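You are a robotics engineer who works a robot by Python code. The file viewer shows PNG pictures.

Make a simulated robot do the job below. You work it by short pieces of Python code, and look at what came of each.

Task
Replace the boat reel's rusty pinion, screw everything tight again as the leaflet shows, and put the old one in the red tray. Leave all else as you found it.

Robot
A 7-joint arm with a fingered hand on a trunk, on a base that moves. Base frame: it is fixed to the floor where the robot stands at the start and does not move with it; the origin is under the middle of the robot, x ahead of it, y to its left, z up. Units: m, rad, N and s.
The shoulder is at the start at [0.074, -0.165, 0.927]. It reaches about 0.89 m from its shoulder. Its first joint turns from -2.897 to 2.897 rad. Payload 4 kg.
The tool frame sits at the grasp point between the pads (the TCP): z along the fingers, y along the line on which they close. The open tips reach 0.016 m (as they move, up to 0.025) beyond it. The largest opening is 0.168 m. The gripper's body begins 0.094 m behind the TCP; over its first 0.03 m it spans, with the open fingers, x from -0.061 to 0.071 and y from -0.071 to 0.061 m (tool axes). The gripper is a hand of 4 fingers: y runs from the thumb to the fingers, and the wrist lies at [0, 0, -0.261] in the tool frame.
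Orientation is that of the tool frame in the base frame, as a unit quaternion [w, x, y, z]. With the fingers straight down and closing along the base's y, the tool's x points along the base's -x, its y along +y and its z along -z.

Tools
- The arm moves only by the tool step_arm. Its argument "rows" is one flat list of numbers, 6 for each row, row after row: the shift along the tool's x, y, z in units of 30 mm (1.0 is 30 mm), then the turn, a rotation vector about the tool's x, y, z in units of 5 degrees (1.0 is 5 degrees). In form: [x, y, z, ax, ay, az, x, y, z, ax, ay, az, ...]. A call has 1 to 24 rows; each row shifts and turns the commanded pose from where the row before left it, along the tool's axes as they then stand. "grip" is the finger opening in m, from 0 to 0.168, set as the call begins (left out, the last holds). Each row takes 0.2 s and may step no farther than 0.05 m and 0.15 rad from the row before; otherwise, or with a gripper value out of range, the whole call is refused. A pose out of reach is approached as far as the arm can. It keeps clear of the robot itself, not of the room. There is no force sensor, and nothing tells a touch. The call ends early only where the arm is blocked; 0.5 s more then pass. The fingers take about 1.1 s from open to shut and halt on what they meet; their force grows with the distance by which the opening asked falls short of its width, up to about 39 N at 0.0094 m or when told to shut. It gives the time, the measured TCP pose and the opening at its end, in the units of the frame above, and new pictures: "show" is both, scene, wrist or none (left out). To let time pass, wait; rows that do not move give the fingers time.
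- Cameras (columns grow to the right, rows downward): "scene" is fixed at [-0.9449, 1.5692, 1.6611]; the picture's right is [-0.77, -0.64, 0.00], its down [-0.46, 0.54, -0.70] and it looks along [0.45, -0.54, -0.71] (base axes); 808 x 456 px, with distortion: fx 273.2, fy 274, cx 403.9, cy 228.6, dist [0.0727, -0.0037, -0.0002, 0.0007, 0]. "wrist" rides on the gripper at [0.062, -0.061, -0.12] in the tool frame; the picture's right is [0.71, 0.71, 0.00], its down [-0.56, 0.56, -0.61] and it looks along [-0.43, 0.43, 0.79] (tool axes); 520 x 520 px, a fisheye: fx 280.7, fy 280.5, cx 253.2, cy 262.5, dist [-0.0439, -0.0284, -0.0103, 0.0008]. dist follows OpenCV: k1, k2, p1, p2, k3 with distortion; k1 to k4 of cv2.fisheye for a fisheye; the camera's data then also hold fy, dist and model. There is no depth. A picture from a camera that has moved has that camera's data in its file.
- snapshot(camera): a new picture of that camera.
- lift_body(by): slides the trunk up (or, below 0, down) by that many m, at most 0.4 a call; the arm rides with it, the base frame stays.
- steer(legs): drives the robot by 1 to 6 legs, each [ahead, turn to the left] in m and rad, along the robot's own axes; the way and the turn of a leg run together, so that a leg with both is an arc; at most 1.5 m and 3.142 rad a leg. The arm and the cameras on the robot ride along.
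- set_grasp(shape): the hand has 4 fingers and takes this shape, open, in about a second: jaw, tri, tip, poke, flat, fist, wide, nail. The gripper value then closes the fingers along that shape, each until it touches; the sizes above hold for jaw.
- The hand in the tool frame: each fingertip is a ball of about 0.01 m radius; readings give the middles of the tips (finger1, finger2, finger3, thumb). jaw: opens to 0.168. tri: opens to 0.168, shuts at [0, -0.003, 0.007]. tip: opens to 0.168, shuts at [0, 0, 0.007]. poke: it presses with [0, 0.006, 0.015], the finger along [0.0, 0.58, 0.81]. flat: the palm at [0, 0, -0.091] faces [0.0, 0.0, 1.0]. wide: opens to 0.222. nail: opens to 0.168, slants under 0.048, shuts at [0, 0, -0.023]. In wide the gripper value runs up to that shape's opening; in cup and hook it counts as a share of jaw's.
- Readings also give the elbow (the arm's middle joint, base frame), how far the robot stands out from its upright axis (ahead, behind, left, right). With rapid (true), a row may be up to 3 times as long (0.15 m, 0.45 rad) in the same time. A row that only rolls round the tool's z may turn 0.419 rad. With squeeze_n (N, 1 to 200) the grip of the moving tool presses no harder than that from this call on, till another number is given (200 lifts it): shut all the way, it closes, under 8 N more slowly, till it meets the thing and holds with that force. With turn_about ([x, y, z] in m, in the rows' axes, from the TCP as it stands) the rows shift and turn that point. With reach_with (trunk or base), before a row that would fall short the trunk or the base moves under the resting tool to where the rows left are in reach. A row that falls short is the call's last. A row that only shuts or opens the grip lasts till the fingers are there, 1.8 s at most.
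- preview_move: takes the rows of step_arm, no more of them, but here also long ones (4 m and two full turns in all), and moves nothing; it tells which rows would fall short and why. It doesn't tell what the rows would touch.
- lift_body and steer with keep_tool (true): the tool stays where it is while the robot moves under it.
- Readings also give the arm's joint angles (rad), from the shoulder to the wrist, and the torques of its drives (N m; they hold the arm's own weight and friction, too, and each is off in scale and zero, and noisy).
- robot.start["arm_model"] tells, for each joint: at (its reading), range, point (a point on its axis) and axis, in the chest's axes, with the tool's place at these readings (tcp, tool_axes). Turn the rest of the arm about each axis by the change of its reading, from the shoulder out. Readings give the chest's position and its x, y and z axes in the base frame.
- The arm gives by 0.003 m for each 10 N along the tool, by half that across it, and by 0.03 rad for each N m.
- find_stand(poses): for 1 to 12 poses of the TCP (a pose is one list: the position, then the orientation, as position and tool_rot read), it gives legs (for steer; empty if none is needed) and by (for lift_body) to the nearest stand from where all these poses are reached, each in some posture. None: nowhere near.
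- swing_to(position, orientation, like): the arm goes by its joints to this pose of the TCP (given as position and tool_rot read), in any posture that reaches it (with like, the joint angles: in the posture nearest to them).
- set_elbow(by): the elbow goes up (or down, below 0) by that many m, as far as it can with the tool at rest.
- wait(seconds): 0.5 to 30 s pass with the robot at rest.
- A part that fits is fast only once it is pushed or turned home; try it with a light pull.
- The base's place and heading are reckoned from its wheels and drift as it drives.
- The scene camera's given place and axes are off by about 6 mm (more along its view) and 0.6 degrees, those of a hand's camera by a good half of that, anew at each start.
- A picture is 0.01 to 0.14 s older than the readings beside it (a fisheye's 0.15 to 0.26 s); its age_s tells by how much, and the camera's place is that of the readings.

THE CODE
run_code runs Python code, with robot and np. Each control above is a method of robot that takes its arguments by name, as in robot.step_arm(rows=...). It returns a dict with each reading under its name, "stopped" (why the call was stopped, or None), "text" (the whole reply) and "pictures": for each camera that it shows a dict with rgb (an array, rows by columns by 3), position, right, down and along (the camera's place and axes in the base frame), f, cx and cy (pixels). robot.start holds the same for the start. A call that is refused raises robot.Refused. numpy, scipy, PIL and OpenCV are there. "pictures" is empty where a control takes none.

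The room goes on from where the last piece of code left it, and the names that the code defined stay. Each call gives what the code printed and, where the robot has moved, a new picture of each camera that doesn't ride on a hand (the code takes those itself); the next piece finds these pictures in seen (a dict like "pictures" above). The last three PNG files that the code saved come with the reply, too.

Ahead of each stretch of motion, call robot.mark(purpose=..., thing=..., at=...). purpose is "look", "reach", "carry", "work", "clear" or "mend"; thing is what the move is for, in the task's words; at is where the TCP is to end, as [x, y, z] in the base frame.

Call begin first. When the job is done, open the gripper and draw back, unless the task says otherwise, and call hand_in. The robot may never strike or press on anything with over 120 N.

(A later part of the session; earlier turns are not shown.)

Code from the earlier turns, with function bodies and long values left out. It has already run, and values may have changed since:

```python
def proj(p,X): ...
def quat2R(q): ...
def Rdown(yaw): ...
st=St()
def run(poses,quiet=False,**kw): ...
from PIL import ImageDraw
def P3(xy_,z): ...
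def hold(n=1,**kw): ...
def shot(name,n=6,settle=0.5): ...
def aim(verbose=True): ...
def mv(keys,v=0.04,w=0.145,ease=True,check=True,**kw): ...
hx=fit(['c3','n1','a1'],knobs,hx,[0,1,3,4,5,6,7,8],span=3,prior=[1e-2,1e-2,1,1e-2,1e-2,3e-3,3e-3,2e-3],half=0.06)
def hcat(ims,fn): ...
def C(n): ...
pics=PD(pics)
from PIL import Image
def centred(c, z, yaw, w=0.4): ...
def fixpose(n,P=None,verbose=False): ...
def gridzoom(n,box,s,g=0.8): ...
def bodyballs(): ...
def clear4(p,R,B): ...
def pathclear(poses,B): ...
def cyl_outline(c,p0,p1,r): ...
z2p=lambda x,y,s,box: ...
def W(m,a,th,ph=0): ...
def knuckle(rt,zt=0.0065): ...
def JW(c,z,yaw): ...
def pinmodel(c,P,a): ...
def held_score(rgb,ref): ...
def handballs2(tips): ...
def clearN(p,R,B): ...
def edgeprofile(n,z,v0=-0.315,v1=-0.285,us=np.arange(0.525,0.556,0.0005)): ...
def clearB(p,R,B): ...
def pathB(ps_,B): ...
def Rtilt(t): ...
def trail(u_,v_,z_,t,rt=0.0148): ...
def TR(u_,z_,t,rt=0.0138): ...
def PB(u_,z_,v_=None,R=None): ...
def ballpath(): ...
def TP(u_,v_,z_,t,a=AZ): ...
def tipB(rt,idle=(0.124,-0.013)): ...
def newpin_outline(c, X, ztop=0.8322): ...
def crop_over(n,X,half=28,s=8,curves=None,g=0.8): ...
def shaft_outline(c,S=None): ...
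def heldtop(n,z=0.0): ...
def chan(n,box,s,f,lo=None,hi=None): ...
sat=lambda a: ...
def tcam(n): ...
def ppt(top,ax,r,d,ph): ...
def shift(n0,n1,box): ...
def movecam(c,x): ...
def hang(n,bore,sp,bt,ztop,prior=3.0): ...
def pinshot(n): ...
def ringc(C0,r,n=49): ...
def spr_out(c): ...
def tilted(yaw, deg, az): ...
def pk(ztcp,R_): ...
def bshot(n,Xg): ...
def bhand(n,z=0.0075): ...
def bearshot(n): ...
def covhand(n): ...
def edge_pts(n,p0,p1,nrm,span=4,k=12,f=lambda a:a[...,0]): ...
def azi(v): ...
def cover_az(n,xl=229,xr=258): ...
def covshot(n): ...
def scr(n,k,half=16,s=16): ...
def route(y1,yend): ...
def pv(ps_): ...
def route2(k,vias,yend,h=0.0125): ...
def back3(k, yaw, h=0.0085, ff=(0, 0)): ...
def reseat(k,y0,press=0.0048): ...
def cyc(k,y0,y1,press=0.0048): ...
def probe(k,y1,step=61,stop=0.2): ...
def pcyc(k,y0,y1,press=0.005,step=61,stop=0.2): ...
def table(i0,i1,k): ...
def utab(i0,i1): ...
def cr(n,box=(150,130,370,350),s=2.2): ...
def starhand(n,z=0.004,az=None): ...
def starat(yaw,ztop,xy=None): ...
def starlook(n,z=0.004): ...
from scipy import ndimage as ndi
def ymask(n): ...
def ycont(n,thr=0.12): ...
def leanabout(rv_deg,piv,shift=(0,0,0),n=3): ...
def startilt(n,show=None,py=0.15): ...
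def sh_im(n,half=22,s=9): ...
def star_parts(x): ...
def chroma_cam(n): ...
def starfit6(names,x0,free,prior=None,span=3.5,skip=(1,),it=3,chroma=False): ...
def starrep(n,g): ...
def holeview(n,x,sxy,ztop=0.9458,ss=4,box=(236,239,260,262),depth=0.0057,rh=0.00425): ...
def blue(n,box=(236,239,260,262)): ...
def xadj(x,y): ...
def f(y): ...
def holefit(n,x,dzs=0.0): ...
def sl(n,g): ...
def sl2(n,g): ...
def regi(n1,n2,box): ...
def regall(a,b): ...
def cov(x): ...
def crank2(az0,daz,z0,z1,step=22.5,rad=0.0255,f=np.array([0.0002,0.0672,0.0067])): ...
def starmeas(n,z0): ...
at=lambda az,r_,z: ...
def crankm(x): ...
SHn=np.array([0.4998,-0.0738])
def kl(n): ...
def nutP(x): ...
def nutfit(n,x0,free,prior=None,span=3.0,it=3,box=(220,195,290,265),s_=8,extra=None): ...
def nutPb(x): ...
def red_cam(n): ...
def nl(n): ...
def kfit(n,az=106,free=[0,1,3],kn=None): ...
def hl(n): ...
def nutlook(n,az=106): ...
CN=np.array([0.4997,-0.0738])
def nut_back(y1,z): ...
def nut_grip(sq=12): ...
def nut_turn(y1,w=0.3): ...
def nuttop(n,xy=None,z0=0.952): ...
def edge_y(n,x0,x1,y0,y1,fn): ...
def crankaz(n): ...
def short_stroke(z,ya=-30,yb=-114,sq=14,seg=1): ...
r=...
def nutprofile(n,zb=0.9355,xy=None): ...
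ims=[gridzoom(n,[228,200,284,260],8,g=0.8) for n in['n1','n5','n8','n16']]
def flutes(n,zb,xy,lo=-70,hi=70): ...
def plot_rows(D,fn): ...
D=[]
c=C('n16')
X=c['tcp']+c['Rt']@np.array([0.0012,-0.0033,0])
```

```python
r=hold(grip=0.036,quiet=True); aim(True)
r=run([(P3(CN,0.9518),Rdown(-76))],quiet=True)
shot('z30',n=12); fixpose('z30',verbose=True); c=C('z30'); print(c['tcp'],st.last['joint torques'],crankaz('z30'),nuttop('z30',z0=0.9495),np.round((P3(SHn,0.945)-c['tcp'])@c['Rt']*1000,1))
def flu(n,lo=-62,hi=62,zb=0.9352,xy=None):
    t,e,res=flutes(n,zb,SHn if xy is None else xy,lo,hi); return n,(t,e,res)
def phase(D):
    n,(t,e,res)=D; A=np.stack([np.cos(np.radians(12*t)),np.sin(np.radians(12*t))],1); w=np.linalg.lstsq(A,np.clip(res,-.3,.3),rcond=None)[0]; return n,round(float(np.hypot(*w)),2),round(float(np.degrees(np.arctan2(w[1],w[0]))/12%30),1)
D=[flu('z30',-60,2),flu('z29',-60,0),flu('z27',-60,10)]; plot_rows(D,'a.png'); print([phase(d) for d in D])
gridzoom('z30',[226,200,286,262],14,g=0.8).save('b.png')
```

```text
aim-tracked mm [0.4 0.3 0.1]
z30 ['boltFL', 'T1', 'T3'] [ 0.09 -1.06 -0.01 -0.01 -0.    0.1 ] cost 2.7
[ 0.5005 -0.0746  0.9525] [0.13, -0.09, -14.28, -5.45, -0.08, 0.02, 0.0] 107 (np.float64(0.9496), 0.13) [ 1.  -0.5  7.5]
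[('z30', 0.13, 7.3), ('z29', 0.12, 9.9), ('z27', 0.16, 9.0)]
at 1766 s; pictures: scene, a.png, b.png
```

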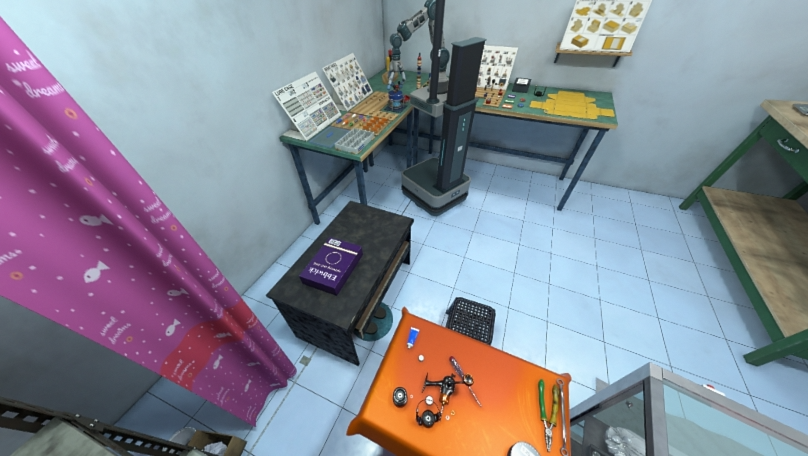

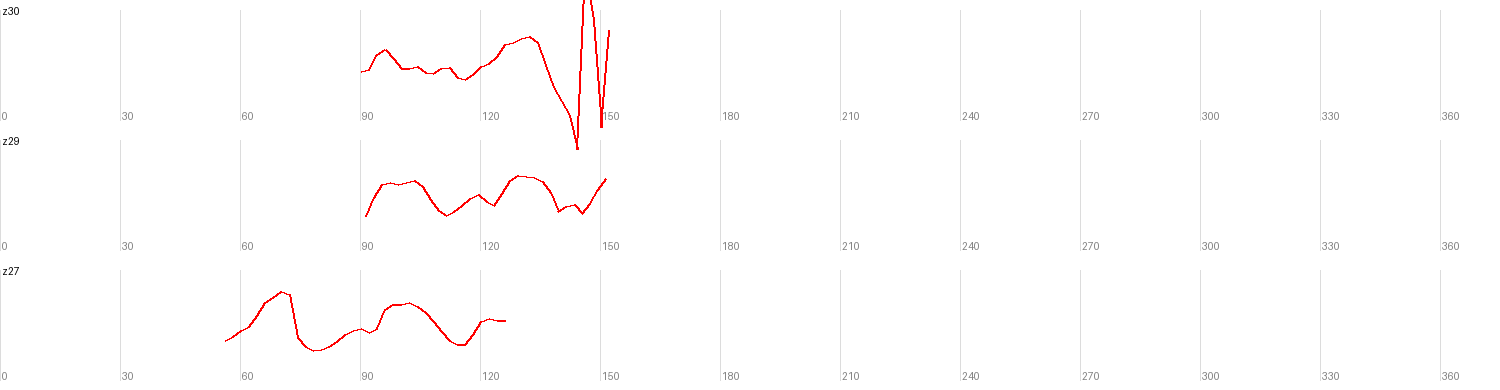

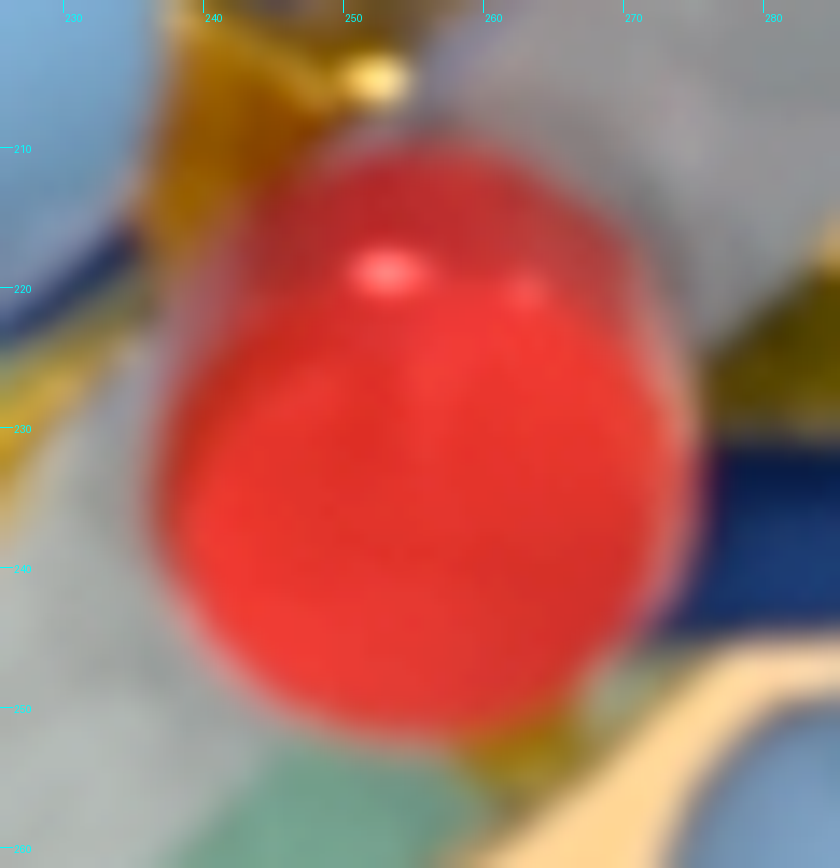

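```python
CN=np.array([0.4993,-0.0733])
r=run(centred(CN,0.9508,-31,w=0.38),quiet=True); st.yaw=-31
r=nut_grip(19); print(r['fingertips'][1],r['fingertips'][3],r['joint torques'],r['position'])
for y in(-42,-53,-64,-76):
    r=nut_turn(y,w=0.12); print('    meas yaw',round(azi(-quat2R(r['tool_rot'])[:,0]),1),r['joint torques'])
    if abs(r['joint torques'][6])>0.65 or r['stopped']: break
shot('z31',n=8,settle=0)
r=hold(grip=0.036,quiet=True)
shot('z32',n=12); fixpose('z32',verbose=True); fixpose('z31'); c=C('z32'); print(c['tcp'],crankaz('z32'),nuttop('z32',z0=0.9495),np.round((P3(SHn,0.945)-c['tcp'])@c['Rt']*1000,1))
D=[flu('z30',-60,-6),flu('z31',-60,-6),flu('z32',-60,-6)]; plot_rows(D,'a.png'); print([phase(d) for d in D])
hcat([gridzoom(n,[226,200,286,262],10,g=0.8) for n in['z30','z31','z32']],'b.png')
```

```text
[0.0002, 0.0158, 0.0055] [0.0004, -0.0173, 0.0062] [-1.21, -0.81, -15.33, -6.79, -0.51, -0.23, 0.06] [0.4994, -0.0721, 0.9498]
yaw -42 [0.4993, -0.0724, 0.95] tq7 0.07 [0.0002, 0.0158, 0.0055] [0.0004, -0.0173, 0.0062] q7 0.162 None
    meas yaw -41.6 [-0.93, -1.81, -15.35, -7.24, -0.65, -0.2, 0.07]
yaw -53 [0.4997, -0.0722, 0.9499] tq7 0.1 [0.0002, 0.0158, 0.0055] [-0.0002, -0.0162, 0.0058] q7 0.356 None
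    meas yaw -52.7 [0.38, 0.08, -15.41, -6.73, -0.23, -0.18, 0.1]
yaw -64 [0.4996, -0.0721, 0.9498] tq7 0.17 [0.0002, 0.0158, 0.0055] [-0.0002, -0.0162, 0.0058] q7 0.546 None
    meas yaw -63.6 [-0.16, -1.09, -17.06, -7.47, -0.25, -0.13, 0.17]
yaw -76 [0.4997, -0.0717, 0.9496] tq7 0.16 [0.0002, 0.0158, 0.0055] [-0.0002, -0.0162, 0.0058] q7 0.749 None
    meas yaw -75.3 [0.53, 0.65, -15.63, -6.74, 0.03, -0.03, 0.16]
z32 ['boltBL', 'boltFL', 'T1', 'T3'] [ 0.16 -0.65 -0.71 -0.02  0.03  0.05] cost 6.6
[ 0.5001 -0.0738  0.9513] 107 (np.float64(0.9502), 0.13) [ 0.1 -0.3  6.3]
[('z30', 0.14, 11.9), ('z31', 0.19, 18.4), ('z32', 0.09, 1.2)]
at 1776 s; pictures: scene, a.png, b.png
```

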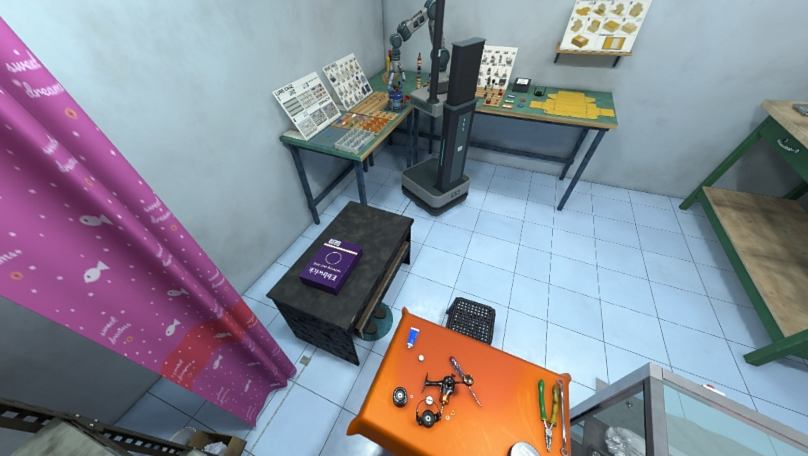

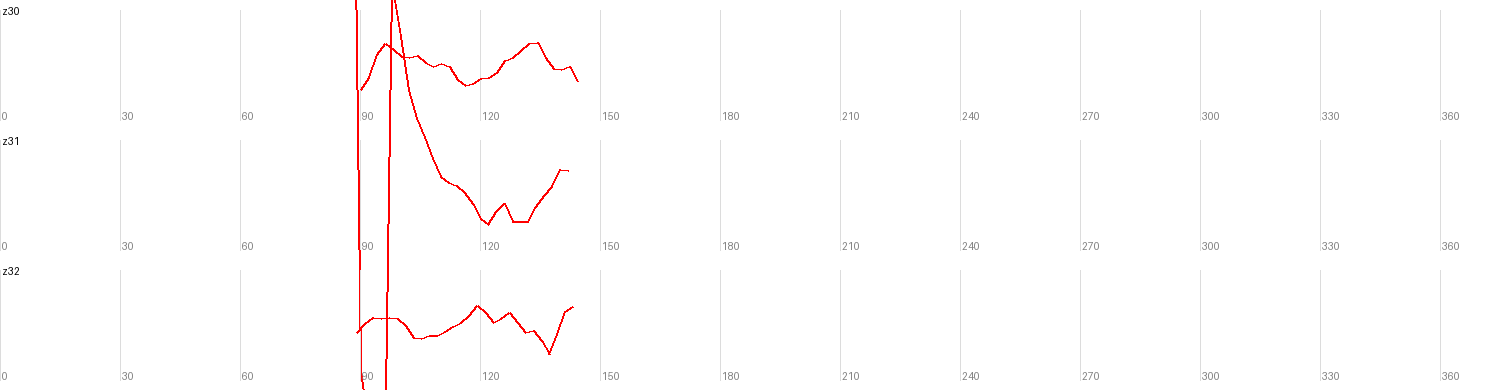

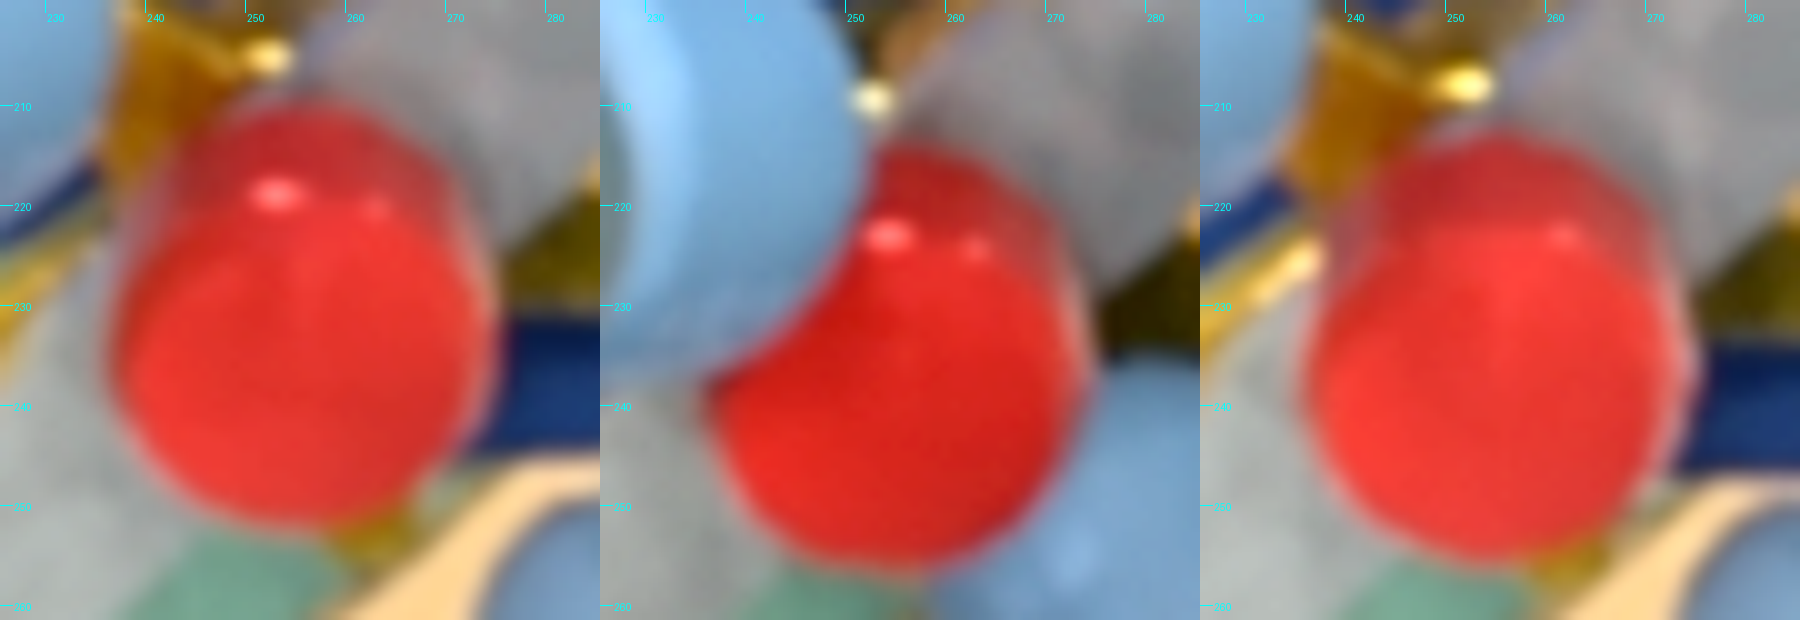

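```python
r=nut_grip(19); print(r['fingertips'][1],r['fingertips'][3],r['joint torques'],r['position'])
for y in(-91,-104,-113,-119,-124):
    r=nut_turn(y,w=0.12); print('    meas yaw',round(azi(-quat2R(r['tool_rot'])[:,0]),1),r['joint torques'])
    if abs(r['joint torques'][6])>0.4 or r['stopped']: break
nutlook('z33'); print(crankaz('z33'),nuttop('z33',z0=0.95))
```

```text
[-0.0005, 0.017, 0.0052] [-0.0001, -0.0158, 0.0065] [0.2, 0.95, -15.97, -7.14, 0.43, -0.38, 0.08] [0.4988, -0.074, 0.9494]
yaw -91 [0.4983, -0.076, 0.9503] tq7 0.13 [-0.0005, 0.017, 0.0052] [-0.0001, -0.0158, 0.0065] q7 1.007 None
    meas yaw -90.3 [-1.08, -0.07, -16.33, -8.72, -0.29, -1.2, 0.13]
yaw -104 [0.4976, -0.0739, 0.9493] tq7 0.04 [-0.0005, 0.017, 0.0052] [-0.0001, -0.0158, 0.0065] q7 1.225 None
    meas yaw -103.6 [-1.41, 0.58, -17.0, -8.13, -0.14, -0.85, 0.04]
yaw -113 [0.4982, -0.0738, 0.9492] tq7 0.12 [-0.0005, 0.017, 0.0052] [-0.0001, -0.0158, 0.0065] q7 1.381 None
    meas yaw -112.4 [0.54, 0.59, -17.81, -7.58, 0.34, -0.61, 0.12]
yaw -119 [0.4991, -0.0713, 0.9495] tq7 0.57 [-0.0005, 0.017, 0.0052] [-0.0001, -0.0158, 0.0065] q7 1.468 None
    meas yaw -117.6 [1.78, 2.13, -17.09, -6.51, 0.97, 0.01, 0.57]
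z33 ['boltBL', 'boltFL'] [ 0.53 -1.23  0.13 -0.   -0.   -0.06] cost 1.3
tcp [ 0.4993 -0.0734  0.9499] cmd [ 0.4993 -0.0733  0.9508] [2.09, 2.31, -16.88, -6.3, 1.02, 0.02, 0.53]
107 (np.float64(0.9497), 0.24)
at 1782 s; pictures: scene, a.png
```

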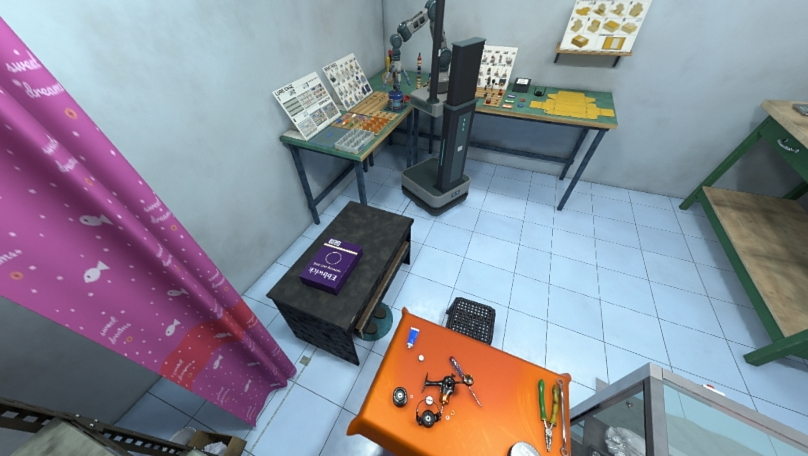

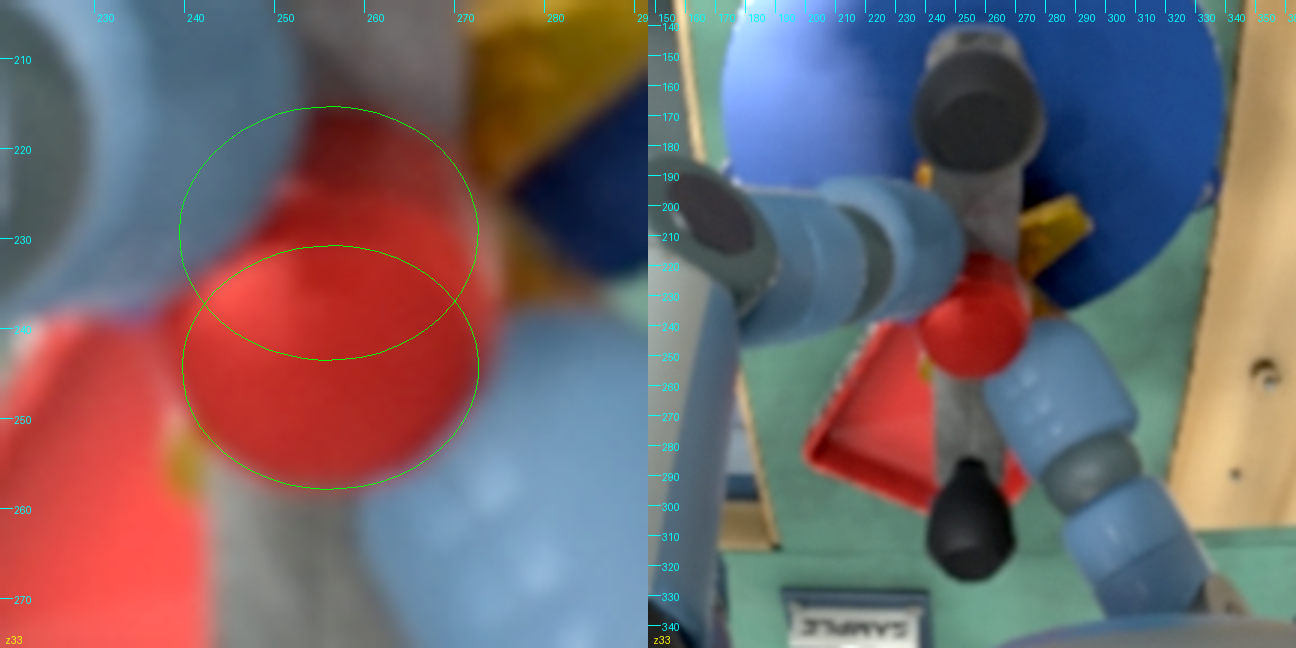

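```python
aim(False); hold(grip=0.036,quiet=True)
r=run(centred(CN,0.9508,-36,w=0.38),quiet=True); st.yaw=-36
shot('z34',n=12); fixpose('z34'); c=C('z34'); print(crankaz('z34'),nuttop('z34',z0=0.9495),np.round((P3(SHn,0.945)-c['tcp'])@c['Rt']*1000,1),st.last['joint torques'])
r=nut_grip(23); print(r['fingertips'][1],r['fingertips'][3],r['joint torques'],r['position'])
for y in(-46,-58,-70,-82):
    r=nut_turn(y,w=0.12); print('    meas yaw',round(azi(-quat2R(r['tool_rot'])[:,0]),1),r['joint torques'])
    if abs(r['joint torques'][6])>0.4 or r['stopped']: break
nutlook('z35'); print(crankaz('z35'),nuttop('z35',z0=0.95))
```

```text
108 (np.float64(0.9505), 0.37) [ 0.4 -0.5  6.4] [0.26, -0.01, -13.71, -5.6, -0.01, 0.02, 0.03]
[0.0, 0.0172, 0.0057] [-0.0002, -0.0154, 0.0058] [-0.33, 0.06, -15.59, -7.23, -0.07, -0.47, 0.05] [0.5004, -0.0723, 0.95]
yaw -46 [0.4987, -0.0734, 0.9504] tq7 0.14 [0.0, 0.0172, 0.0057] [-0.0002, -0.0154, 0.0058] q7 0.236 None
    meas yaw -45.5 [-0.73, -1.53, -15.65, -6.87, -0.59, -0.49, 0.14]
yaw -58 [0.4982, -0.0739, 0.95] tq7 0.07 [0.0, 0.0172, 0.0057] [-0.0002, -0.0154, 0.0058] q7 0.436 None
    meas yaw -57.7 [-1.25, -0.95, -15.66, -7.11, -0.77, -0.48, 0.07]
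yaw -70 [0.4987, -0.0729, 0.9494] tq7 0.15 [-0.0007, 0.0158, 0.0065] [-0.0002, -0.0154, 0.0058] q7 0.637 None
    meas yaw -69.1 [0.76, 0.37, -17.0, -7.23, 0.42, -0.53, 0.15]
yaw -82 [0.4986, -0.0727, 0.9495] tq7 0.19 [-0.0007, 0.0158, 0.0065] [-0.0002, -0.0154, 0.0058] q7 0.848 None
    meas yaw -81.2 [-0.38, 0.63, -18.0, -6.96, 0.32, 0.01, 0.19]
z35 ['boltBL', 'boltFL', 'T3'] [ 0.94 -1.28  0.26 -0.    0.    0.01] cost 2.2
tcp [ 0.4993 -0.0739  0.9498] cmd [ 0.4993 -0.0733  0.9508] [0.62, 0.55, -17.67, -7.03, 0.22, -0.16, 0.14]
107 (np.float64(0.9498), 0.49)
at 1792 s; pictures: scene, a.png
```

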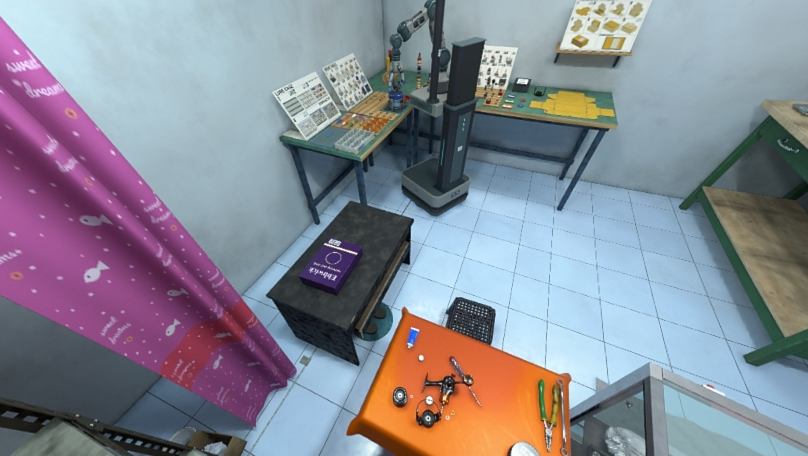

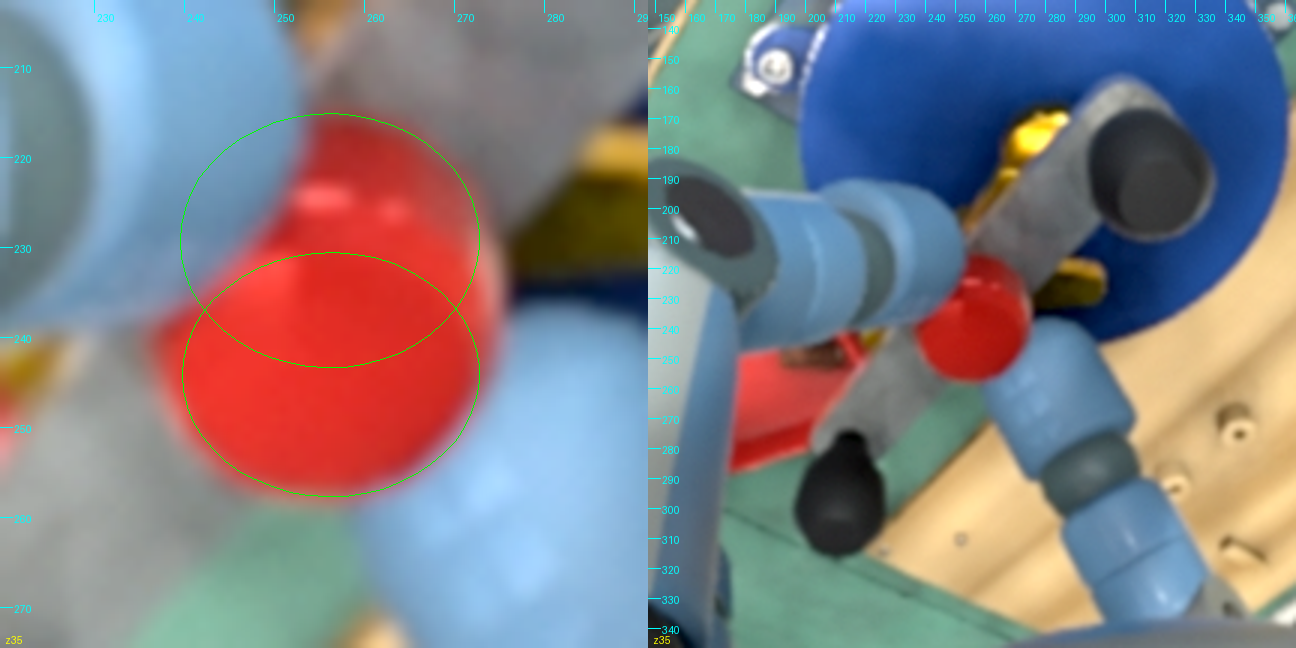

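```python
r=hold(grip=0.0,squeeze_n=39,quiet=True); print(r['fingertips'][1],r['fingertips'][3],r['joint torques'],r['position'])
for y in(-91,-100,-108):
    r=nut_turn(y,w=0.1); print('    meas yaw',round(azi(-quat2R(r['tool_rot'])[:,0]),1),r['joint torques'])
    if abs(r['joint torques'][6])>0.45 or r['stopped'] or np.linalg.norm(np.array(r['position'][:2])-CN)>0.004: break
nutlook('z36'); print(crankaz('z36'),nuttop('z36',z0=0.95))
```

```text
[0.0008, 0.016, 0.0049] [0.0003, -0.0156, 0.0058] [0.38, 0.35, -21.01, -8.47, 0.55, 0.13, 0.21] [0.4985, -0.0728, 0.9495]
yaw -91 [0.4986, -0.0728, 0.9494] tq7 0.21 [0.0008, 0.016, 0.0049] [0.0003, -0.0156, 0.0058] q7 1.004 None
    meas yaw -90.3 [1.48, 2.05, -19.77, -8.55, 0.73, -0.12, 0.21]
yaw -100 [0.4987, -0.0726, 0.9494] tq7 0.25 [0.0008, 0.016, 0.0049] [0.0003, -0.0156, 0.0058] q7 1.157 None
    meas yaw -99.2 [0.38, 1.24, -19.87, -8.7, 0.37, -0.17, 0.25]
yaw -108 [0.4987, -0.0728, 0.9495] tq7 0.27 [0.0008, 0.016, 0.0049] [0.0003, -0.0156, 0.0058] q7 1.293 None
    meas yaw -107.1 [1.75, 1.6, -19.63, -7.94, 0.88, -0.08, 0.27]
z36 ['boltBL', 'boltFL', 'T1', 'T2'] [ 0.69 -0.79  0.25 -0.02 -0.02  0.01] cost 1.4
tcp [ 0.4992 -0.074   0.9496] cmd [ 0.4993 -0.0733  0.9508] [1.3, 1.92, -19.97, -8.21, 0.87, -0.06, 0.2]
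107 (np.float64(0.9503), 0.37)
at 1796 s; pictures: scene, a.png
```

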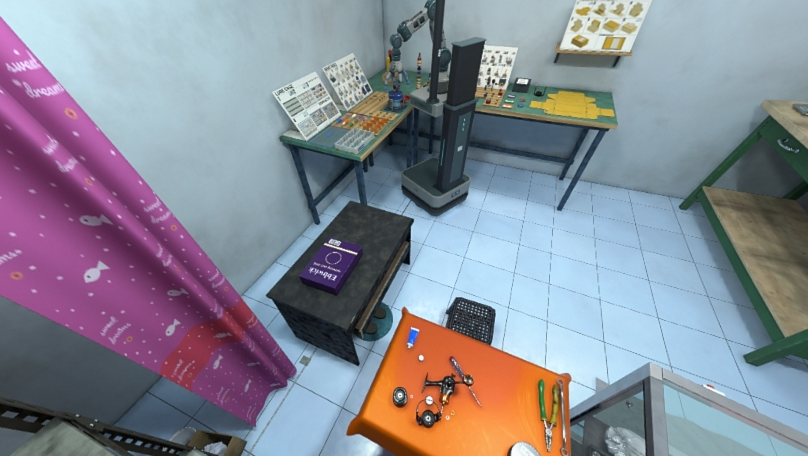

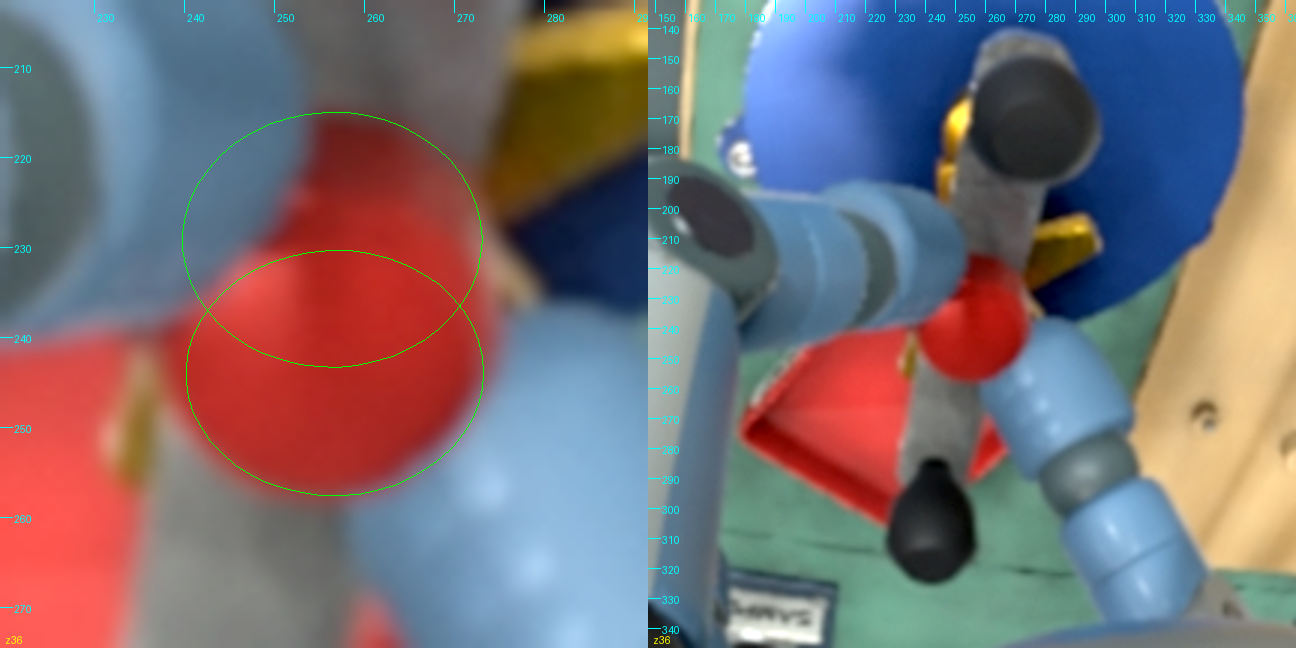

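```python
robot.mark(purpose='clear',thing='red nut',at=[0.52,-0.10,1.07])
aim(False); hold(grip=0.036,quiet=True)
r=mv([(P3(CN,0.99),-105)],v=0.015,quiet=True)
shot('z37',n=10); fixpose('z37',verbose=True)
r=mv([(np.array([0.52,-0.10,1.07]),-105)],v=0.03,grip=0.10)
shot('z38',n=12); fixpose('z38',verbose=True)
print(crankaz('z37'),nuttop('z37',z0=0.9495),st.last['fingertips'])
hcat([Image.fromarray(np.clip(pics[n]['rgb'],0,255).astype(np.uint8)).resize((980,980),Image.BICUBIC) for n in['z37','z38']],'a.png')
hcat([Image.fromarray(np.clip(pics[n]['rgb'],0,255).astype(np.uint8)).resize((980,980),Image.BICUBIC) for n in['c2','c3']],'b.png')
```

```text
z37 ['boltBL', 'boltFL', 'T1', 'T2', 'T3'] [-0.   -1.09 -0.31 -0.    0.02 -0.08] cost 1.7
t 1801.1 pos [0.5202, -0.0977, 1.0723] err mm [0.2 2.3 2.3] rot err deg [ 0.05 -0.25  0.05] grip 0.0996 stopped None
z38 ['boltBL', 'boltBR', 'boltFL', 'boltFR', 'T1', 'T2', 'T3'] [ 0.98 -1.92 -0.38 -0.    0.02 -0.06] cost 2.9
107 (np.float64(0.9494), 0.25) [[0.1237, 0.0, -0.0126], [-0.0001, 0.0589, 0.0072], [-0.1238, -0.0007, -0.0134], [0.0, -0.0603, 0.0072]]
at 1802 s; pictures: scene, a.png, b.png
```

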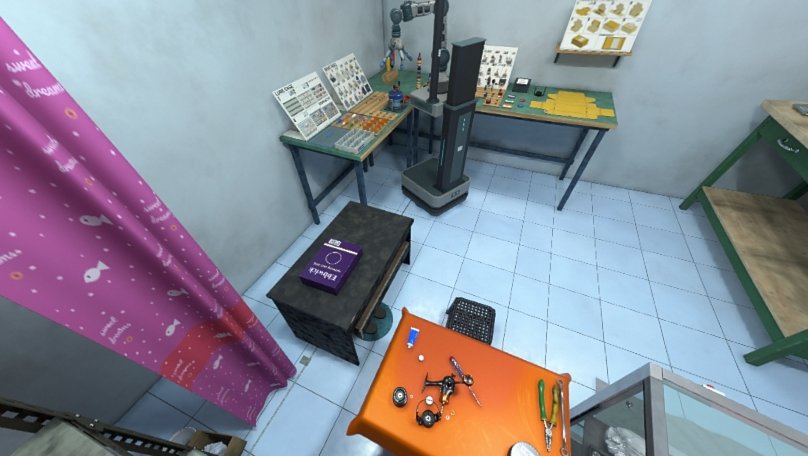

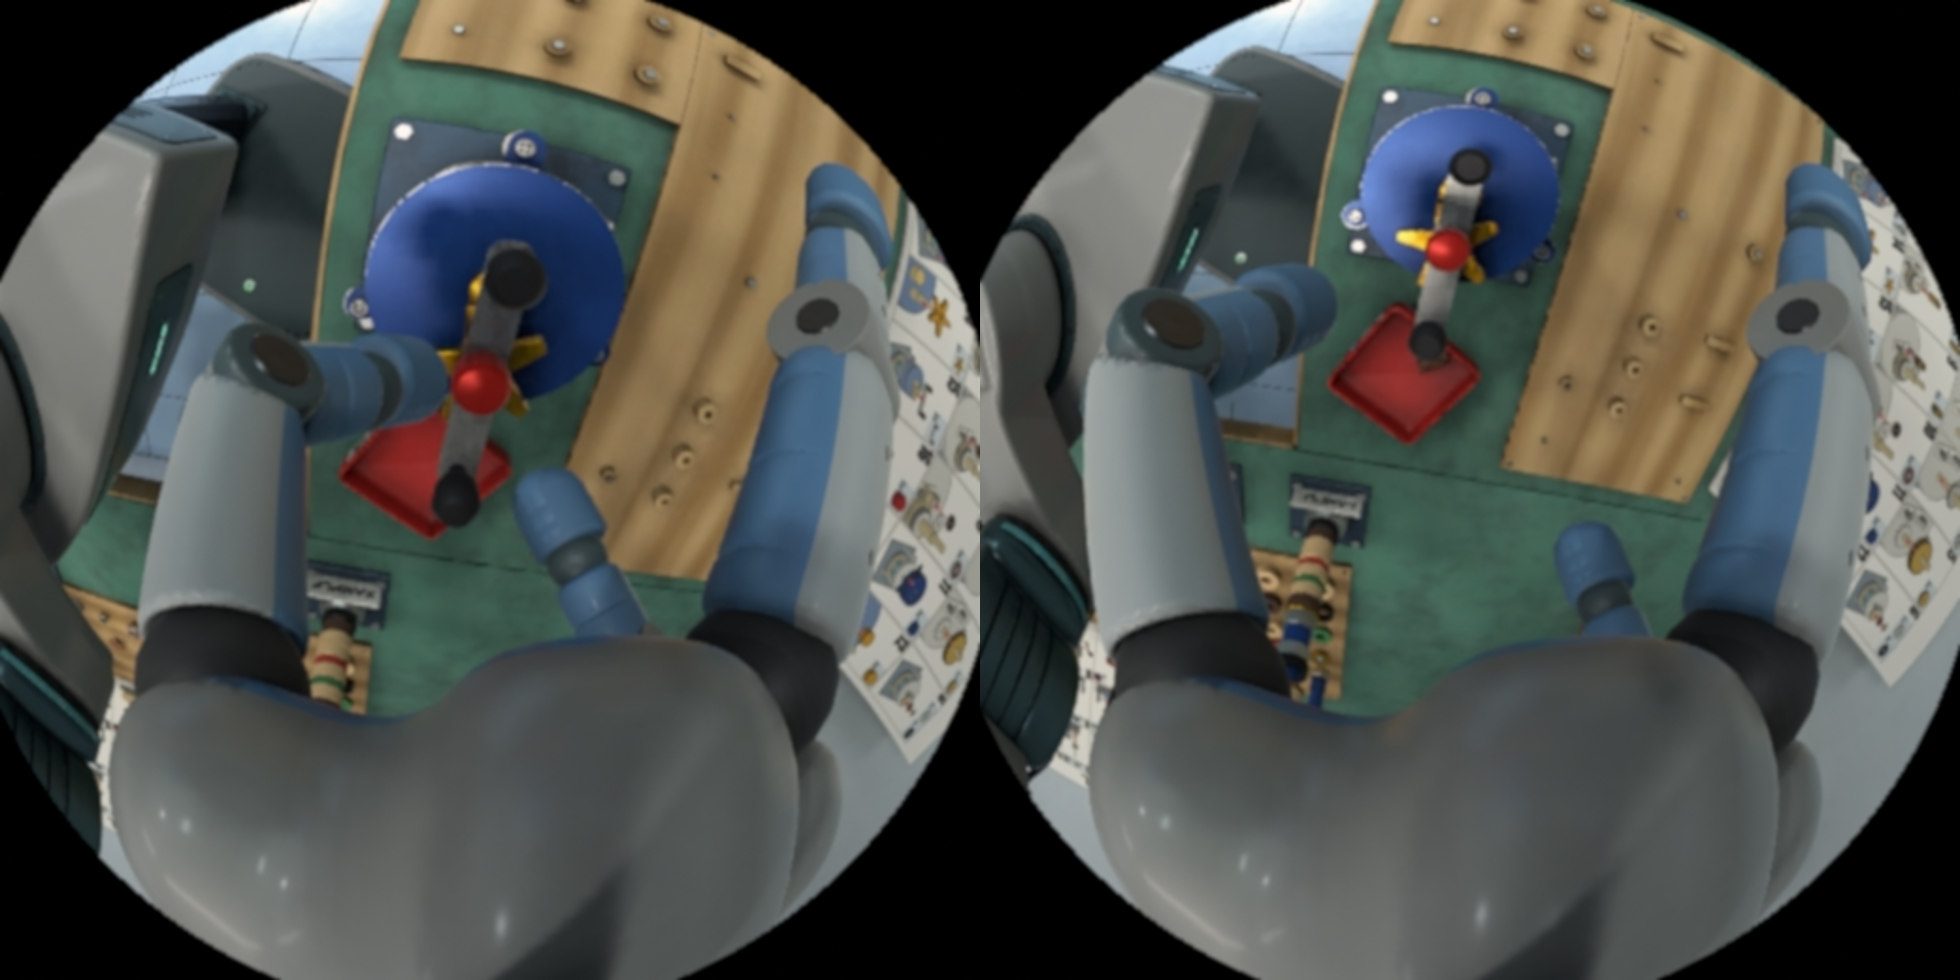

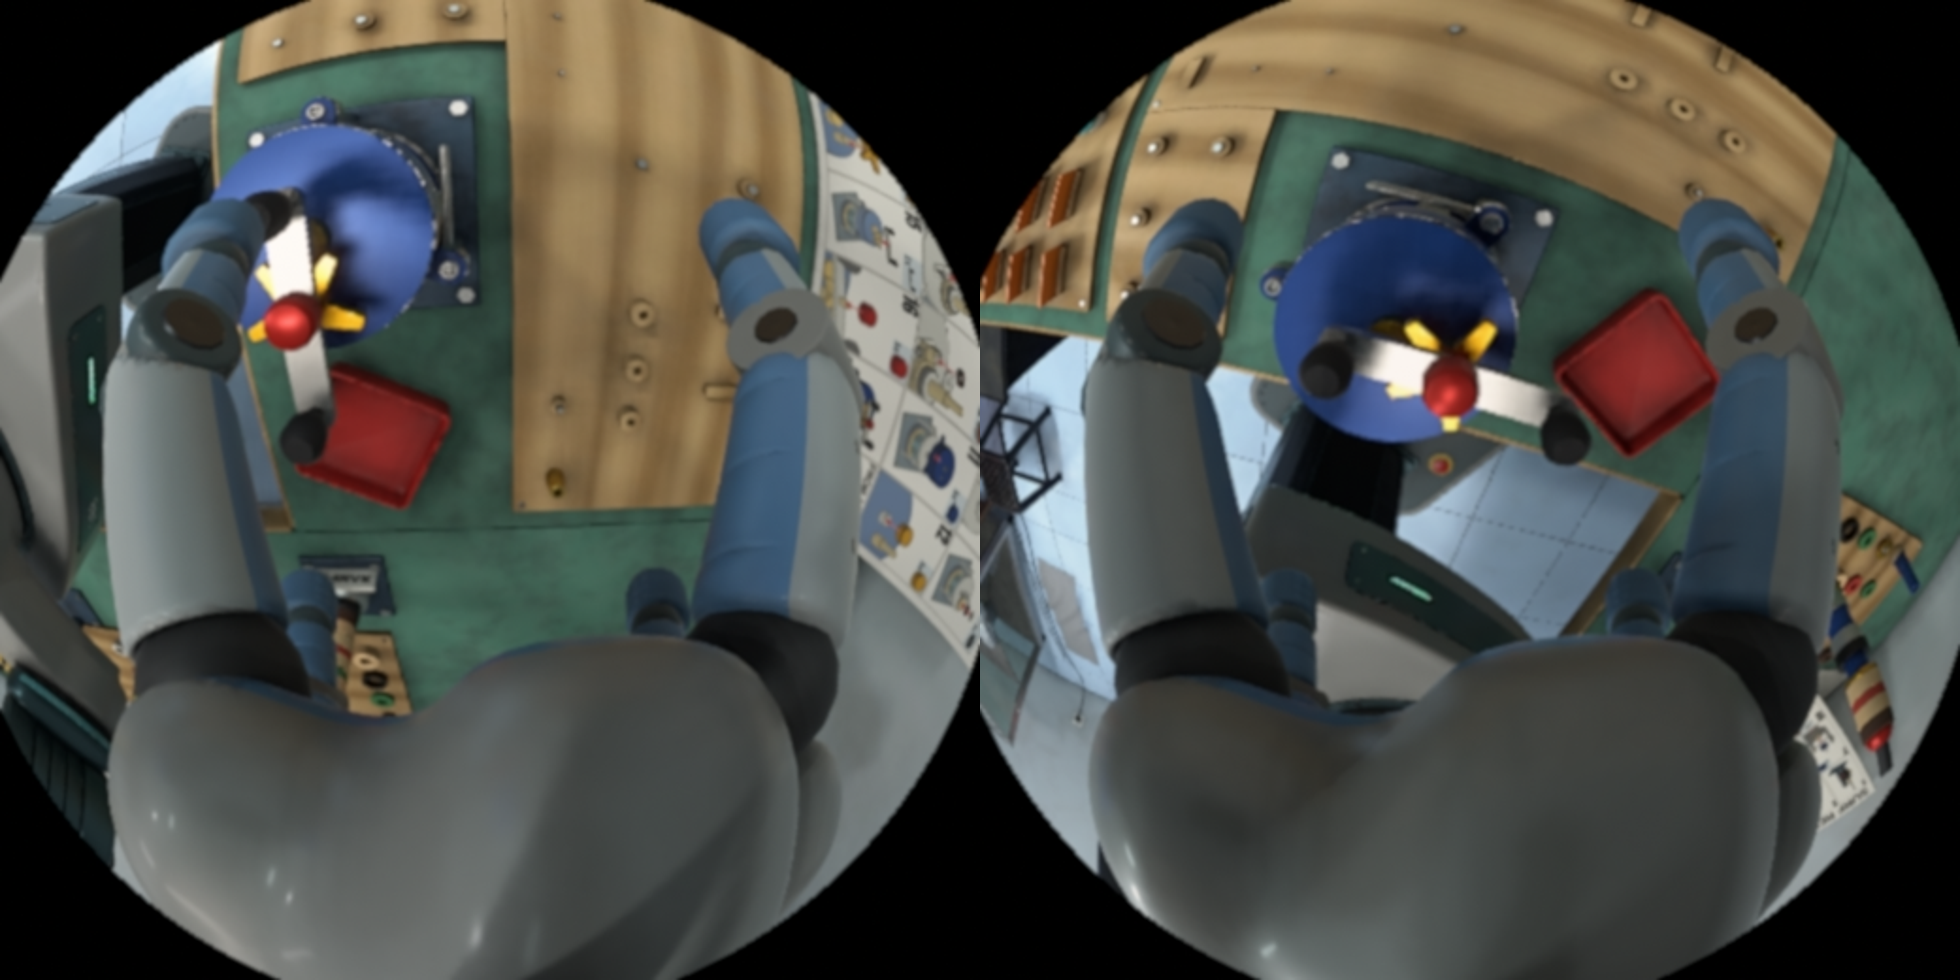

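```python
s1=np.mean([robot.snapshot(camera='scene')['pictures']['scene']['rgb'].astype(float) for i in range(6)],0); s0=robot.start['pictures']['scene']['rgb'].astype(float)
box=(265,0,635,170); cr=lambda a:Image.fromarray(np.clip(a,0,255).astype(np.uint8)).crop(box).resize((370*5,170*5),Image.BICUBIC)
im=Image.new('RGB',(1850,1700)); im.paste(cr(s0),(0,0)); im.paste(cr(s1),(0,850)); im.save('a.png')
hcat([gridzoom('z38',[175,35,325,245],5,g=0.8),gridzoom('z13',[315,70,435,175],8,g=0.8)],'b.png')
print(robot.wait(seconds=0.5)['text'])
```

```text
clock: 1802.1
position: [0.52, -0.0973, 1.0719]
tool_rot: [0.002, 0.793, 0.609, 0.002]
grip_width: 0.0996
shape: tip
fingertips: [[0.1237, 0.0, -0.0126], [-0.0001, 0.0589, 0.0072], [-0.1238, -0.0007, -0.0134], [0.0, -0.0603, 0.0072]]
joint angles: [0.77, -1.862, -0.017, 1.838, 0.017, 1.318, 1.155]
joint torques: [0.13, 0.14, -12.18, -6.47, -0.07, -0.03, 0.0]
elbow: [0.3432, -0.3228, 1.3682]
trunk travel left (down, up): [-0.589, 0.001]
robot x, y, heading: [0.1679, -0.2014, -0.18]
stands out: [0.421, 0.26, 0.304, 0.267]
chest position: [0.167, -0.2024, 1.1061]
chest axes: [[0.9833, -0.1817, 0.0], [0.1817, 0.9833, 0.0], [0.0, 0.0, 1.0]]
at 1802 s; pictures: scene, a.png, b.png
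```

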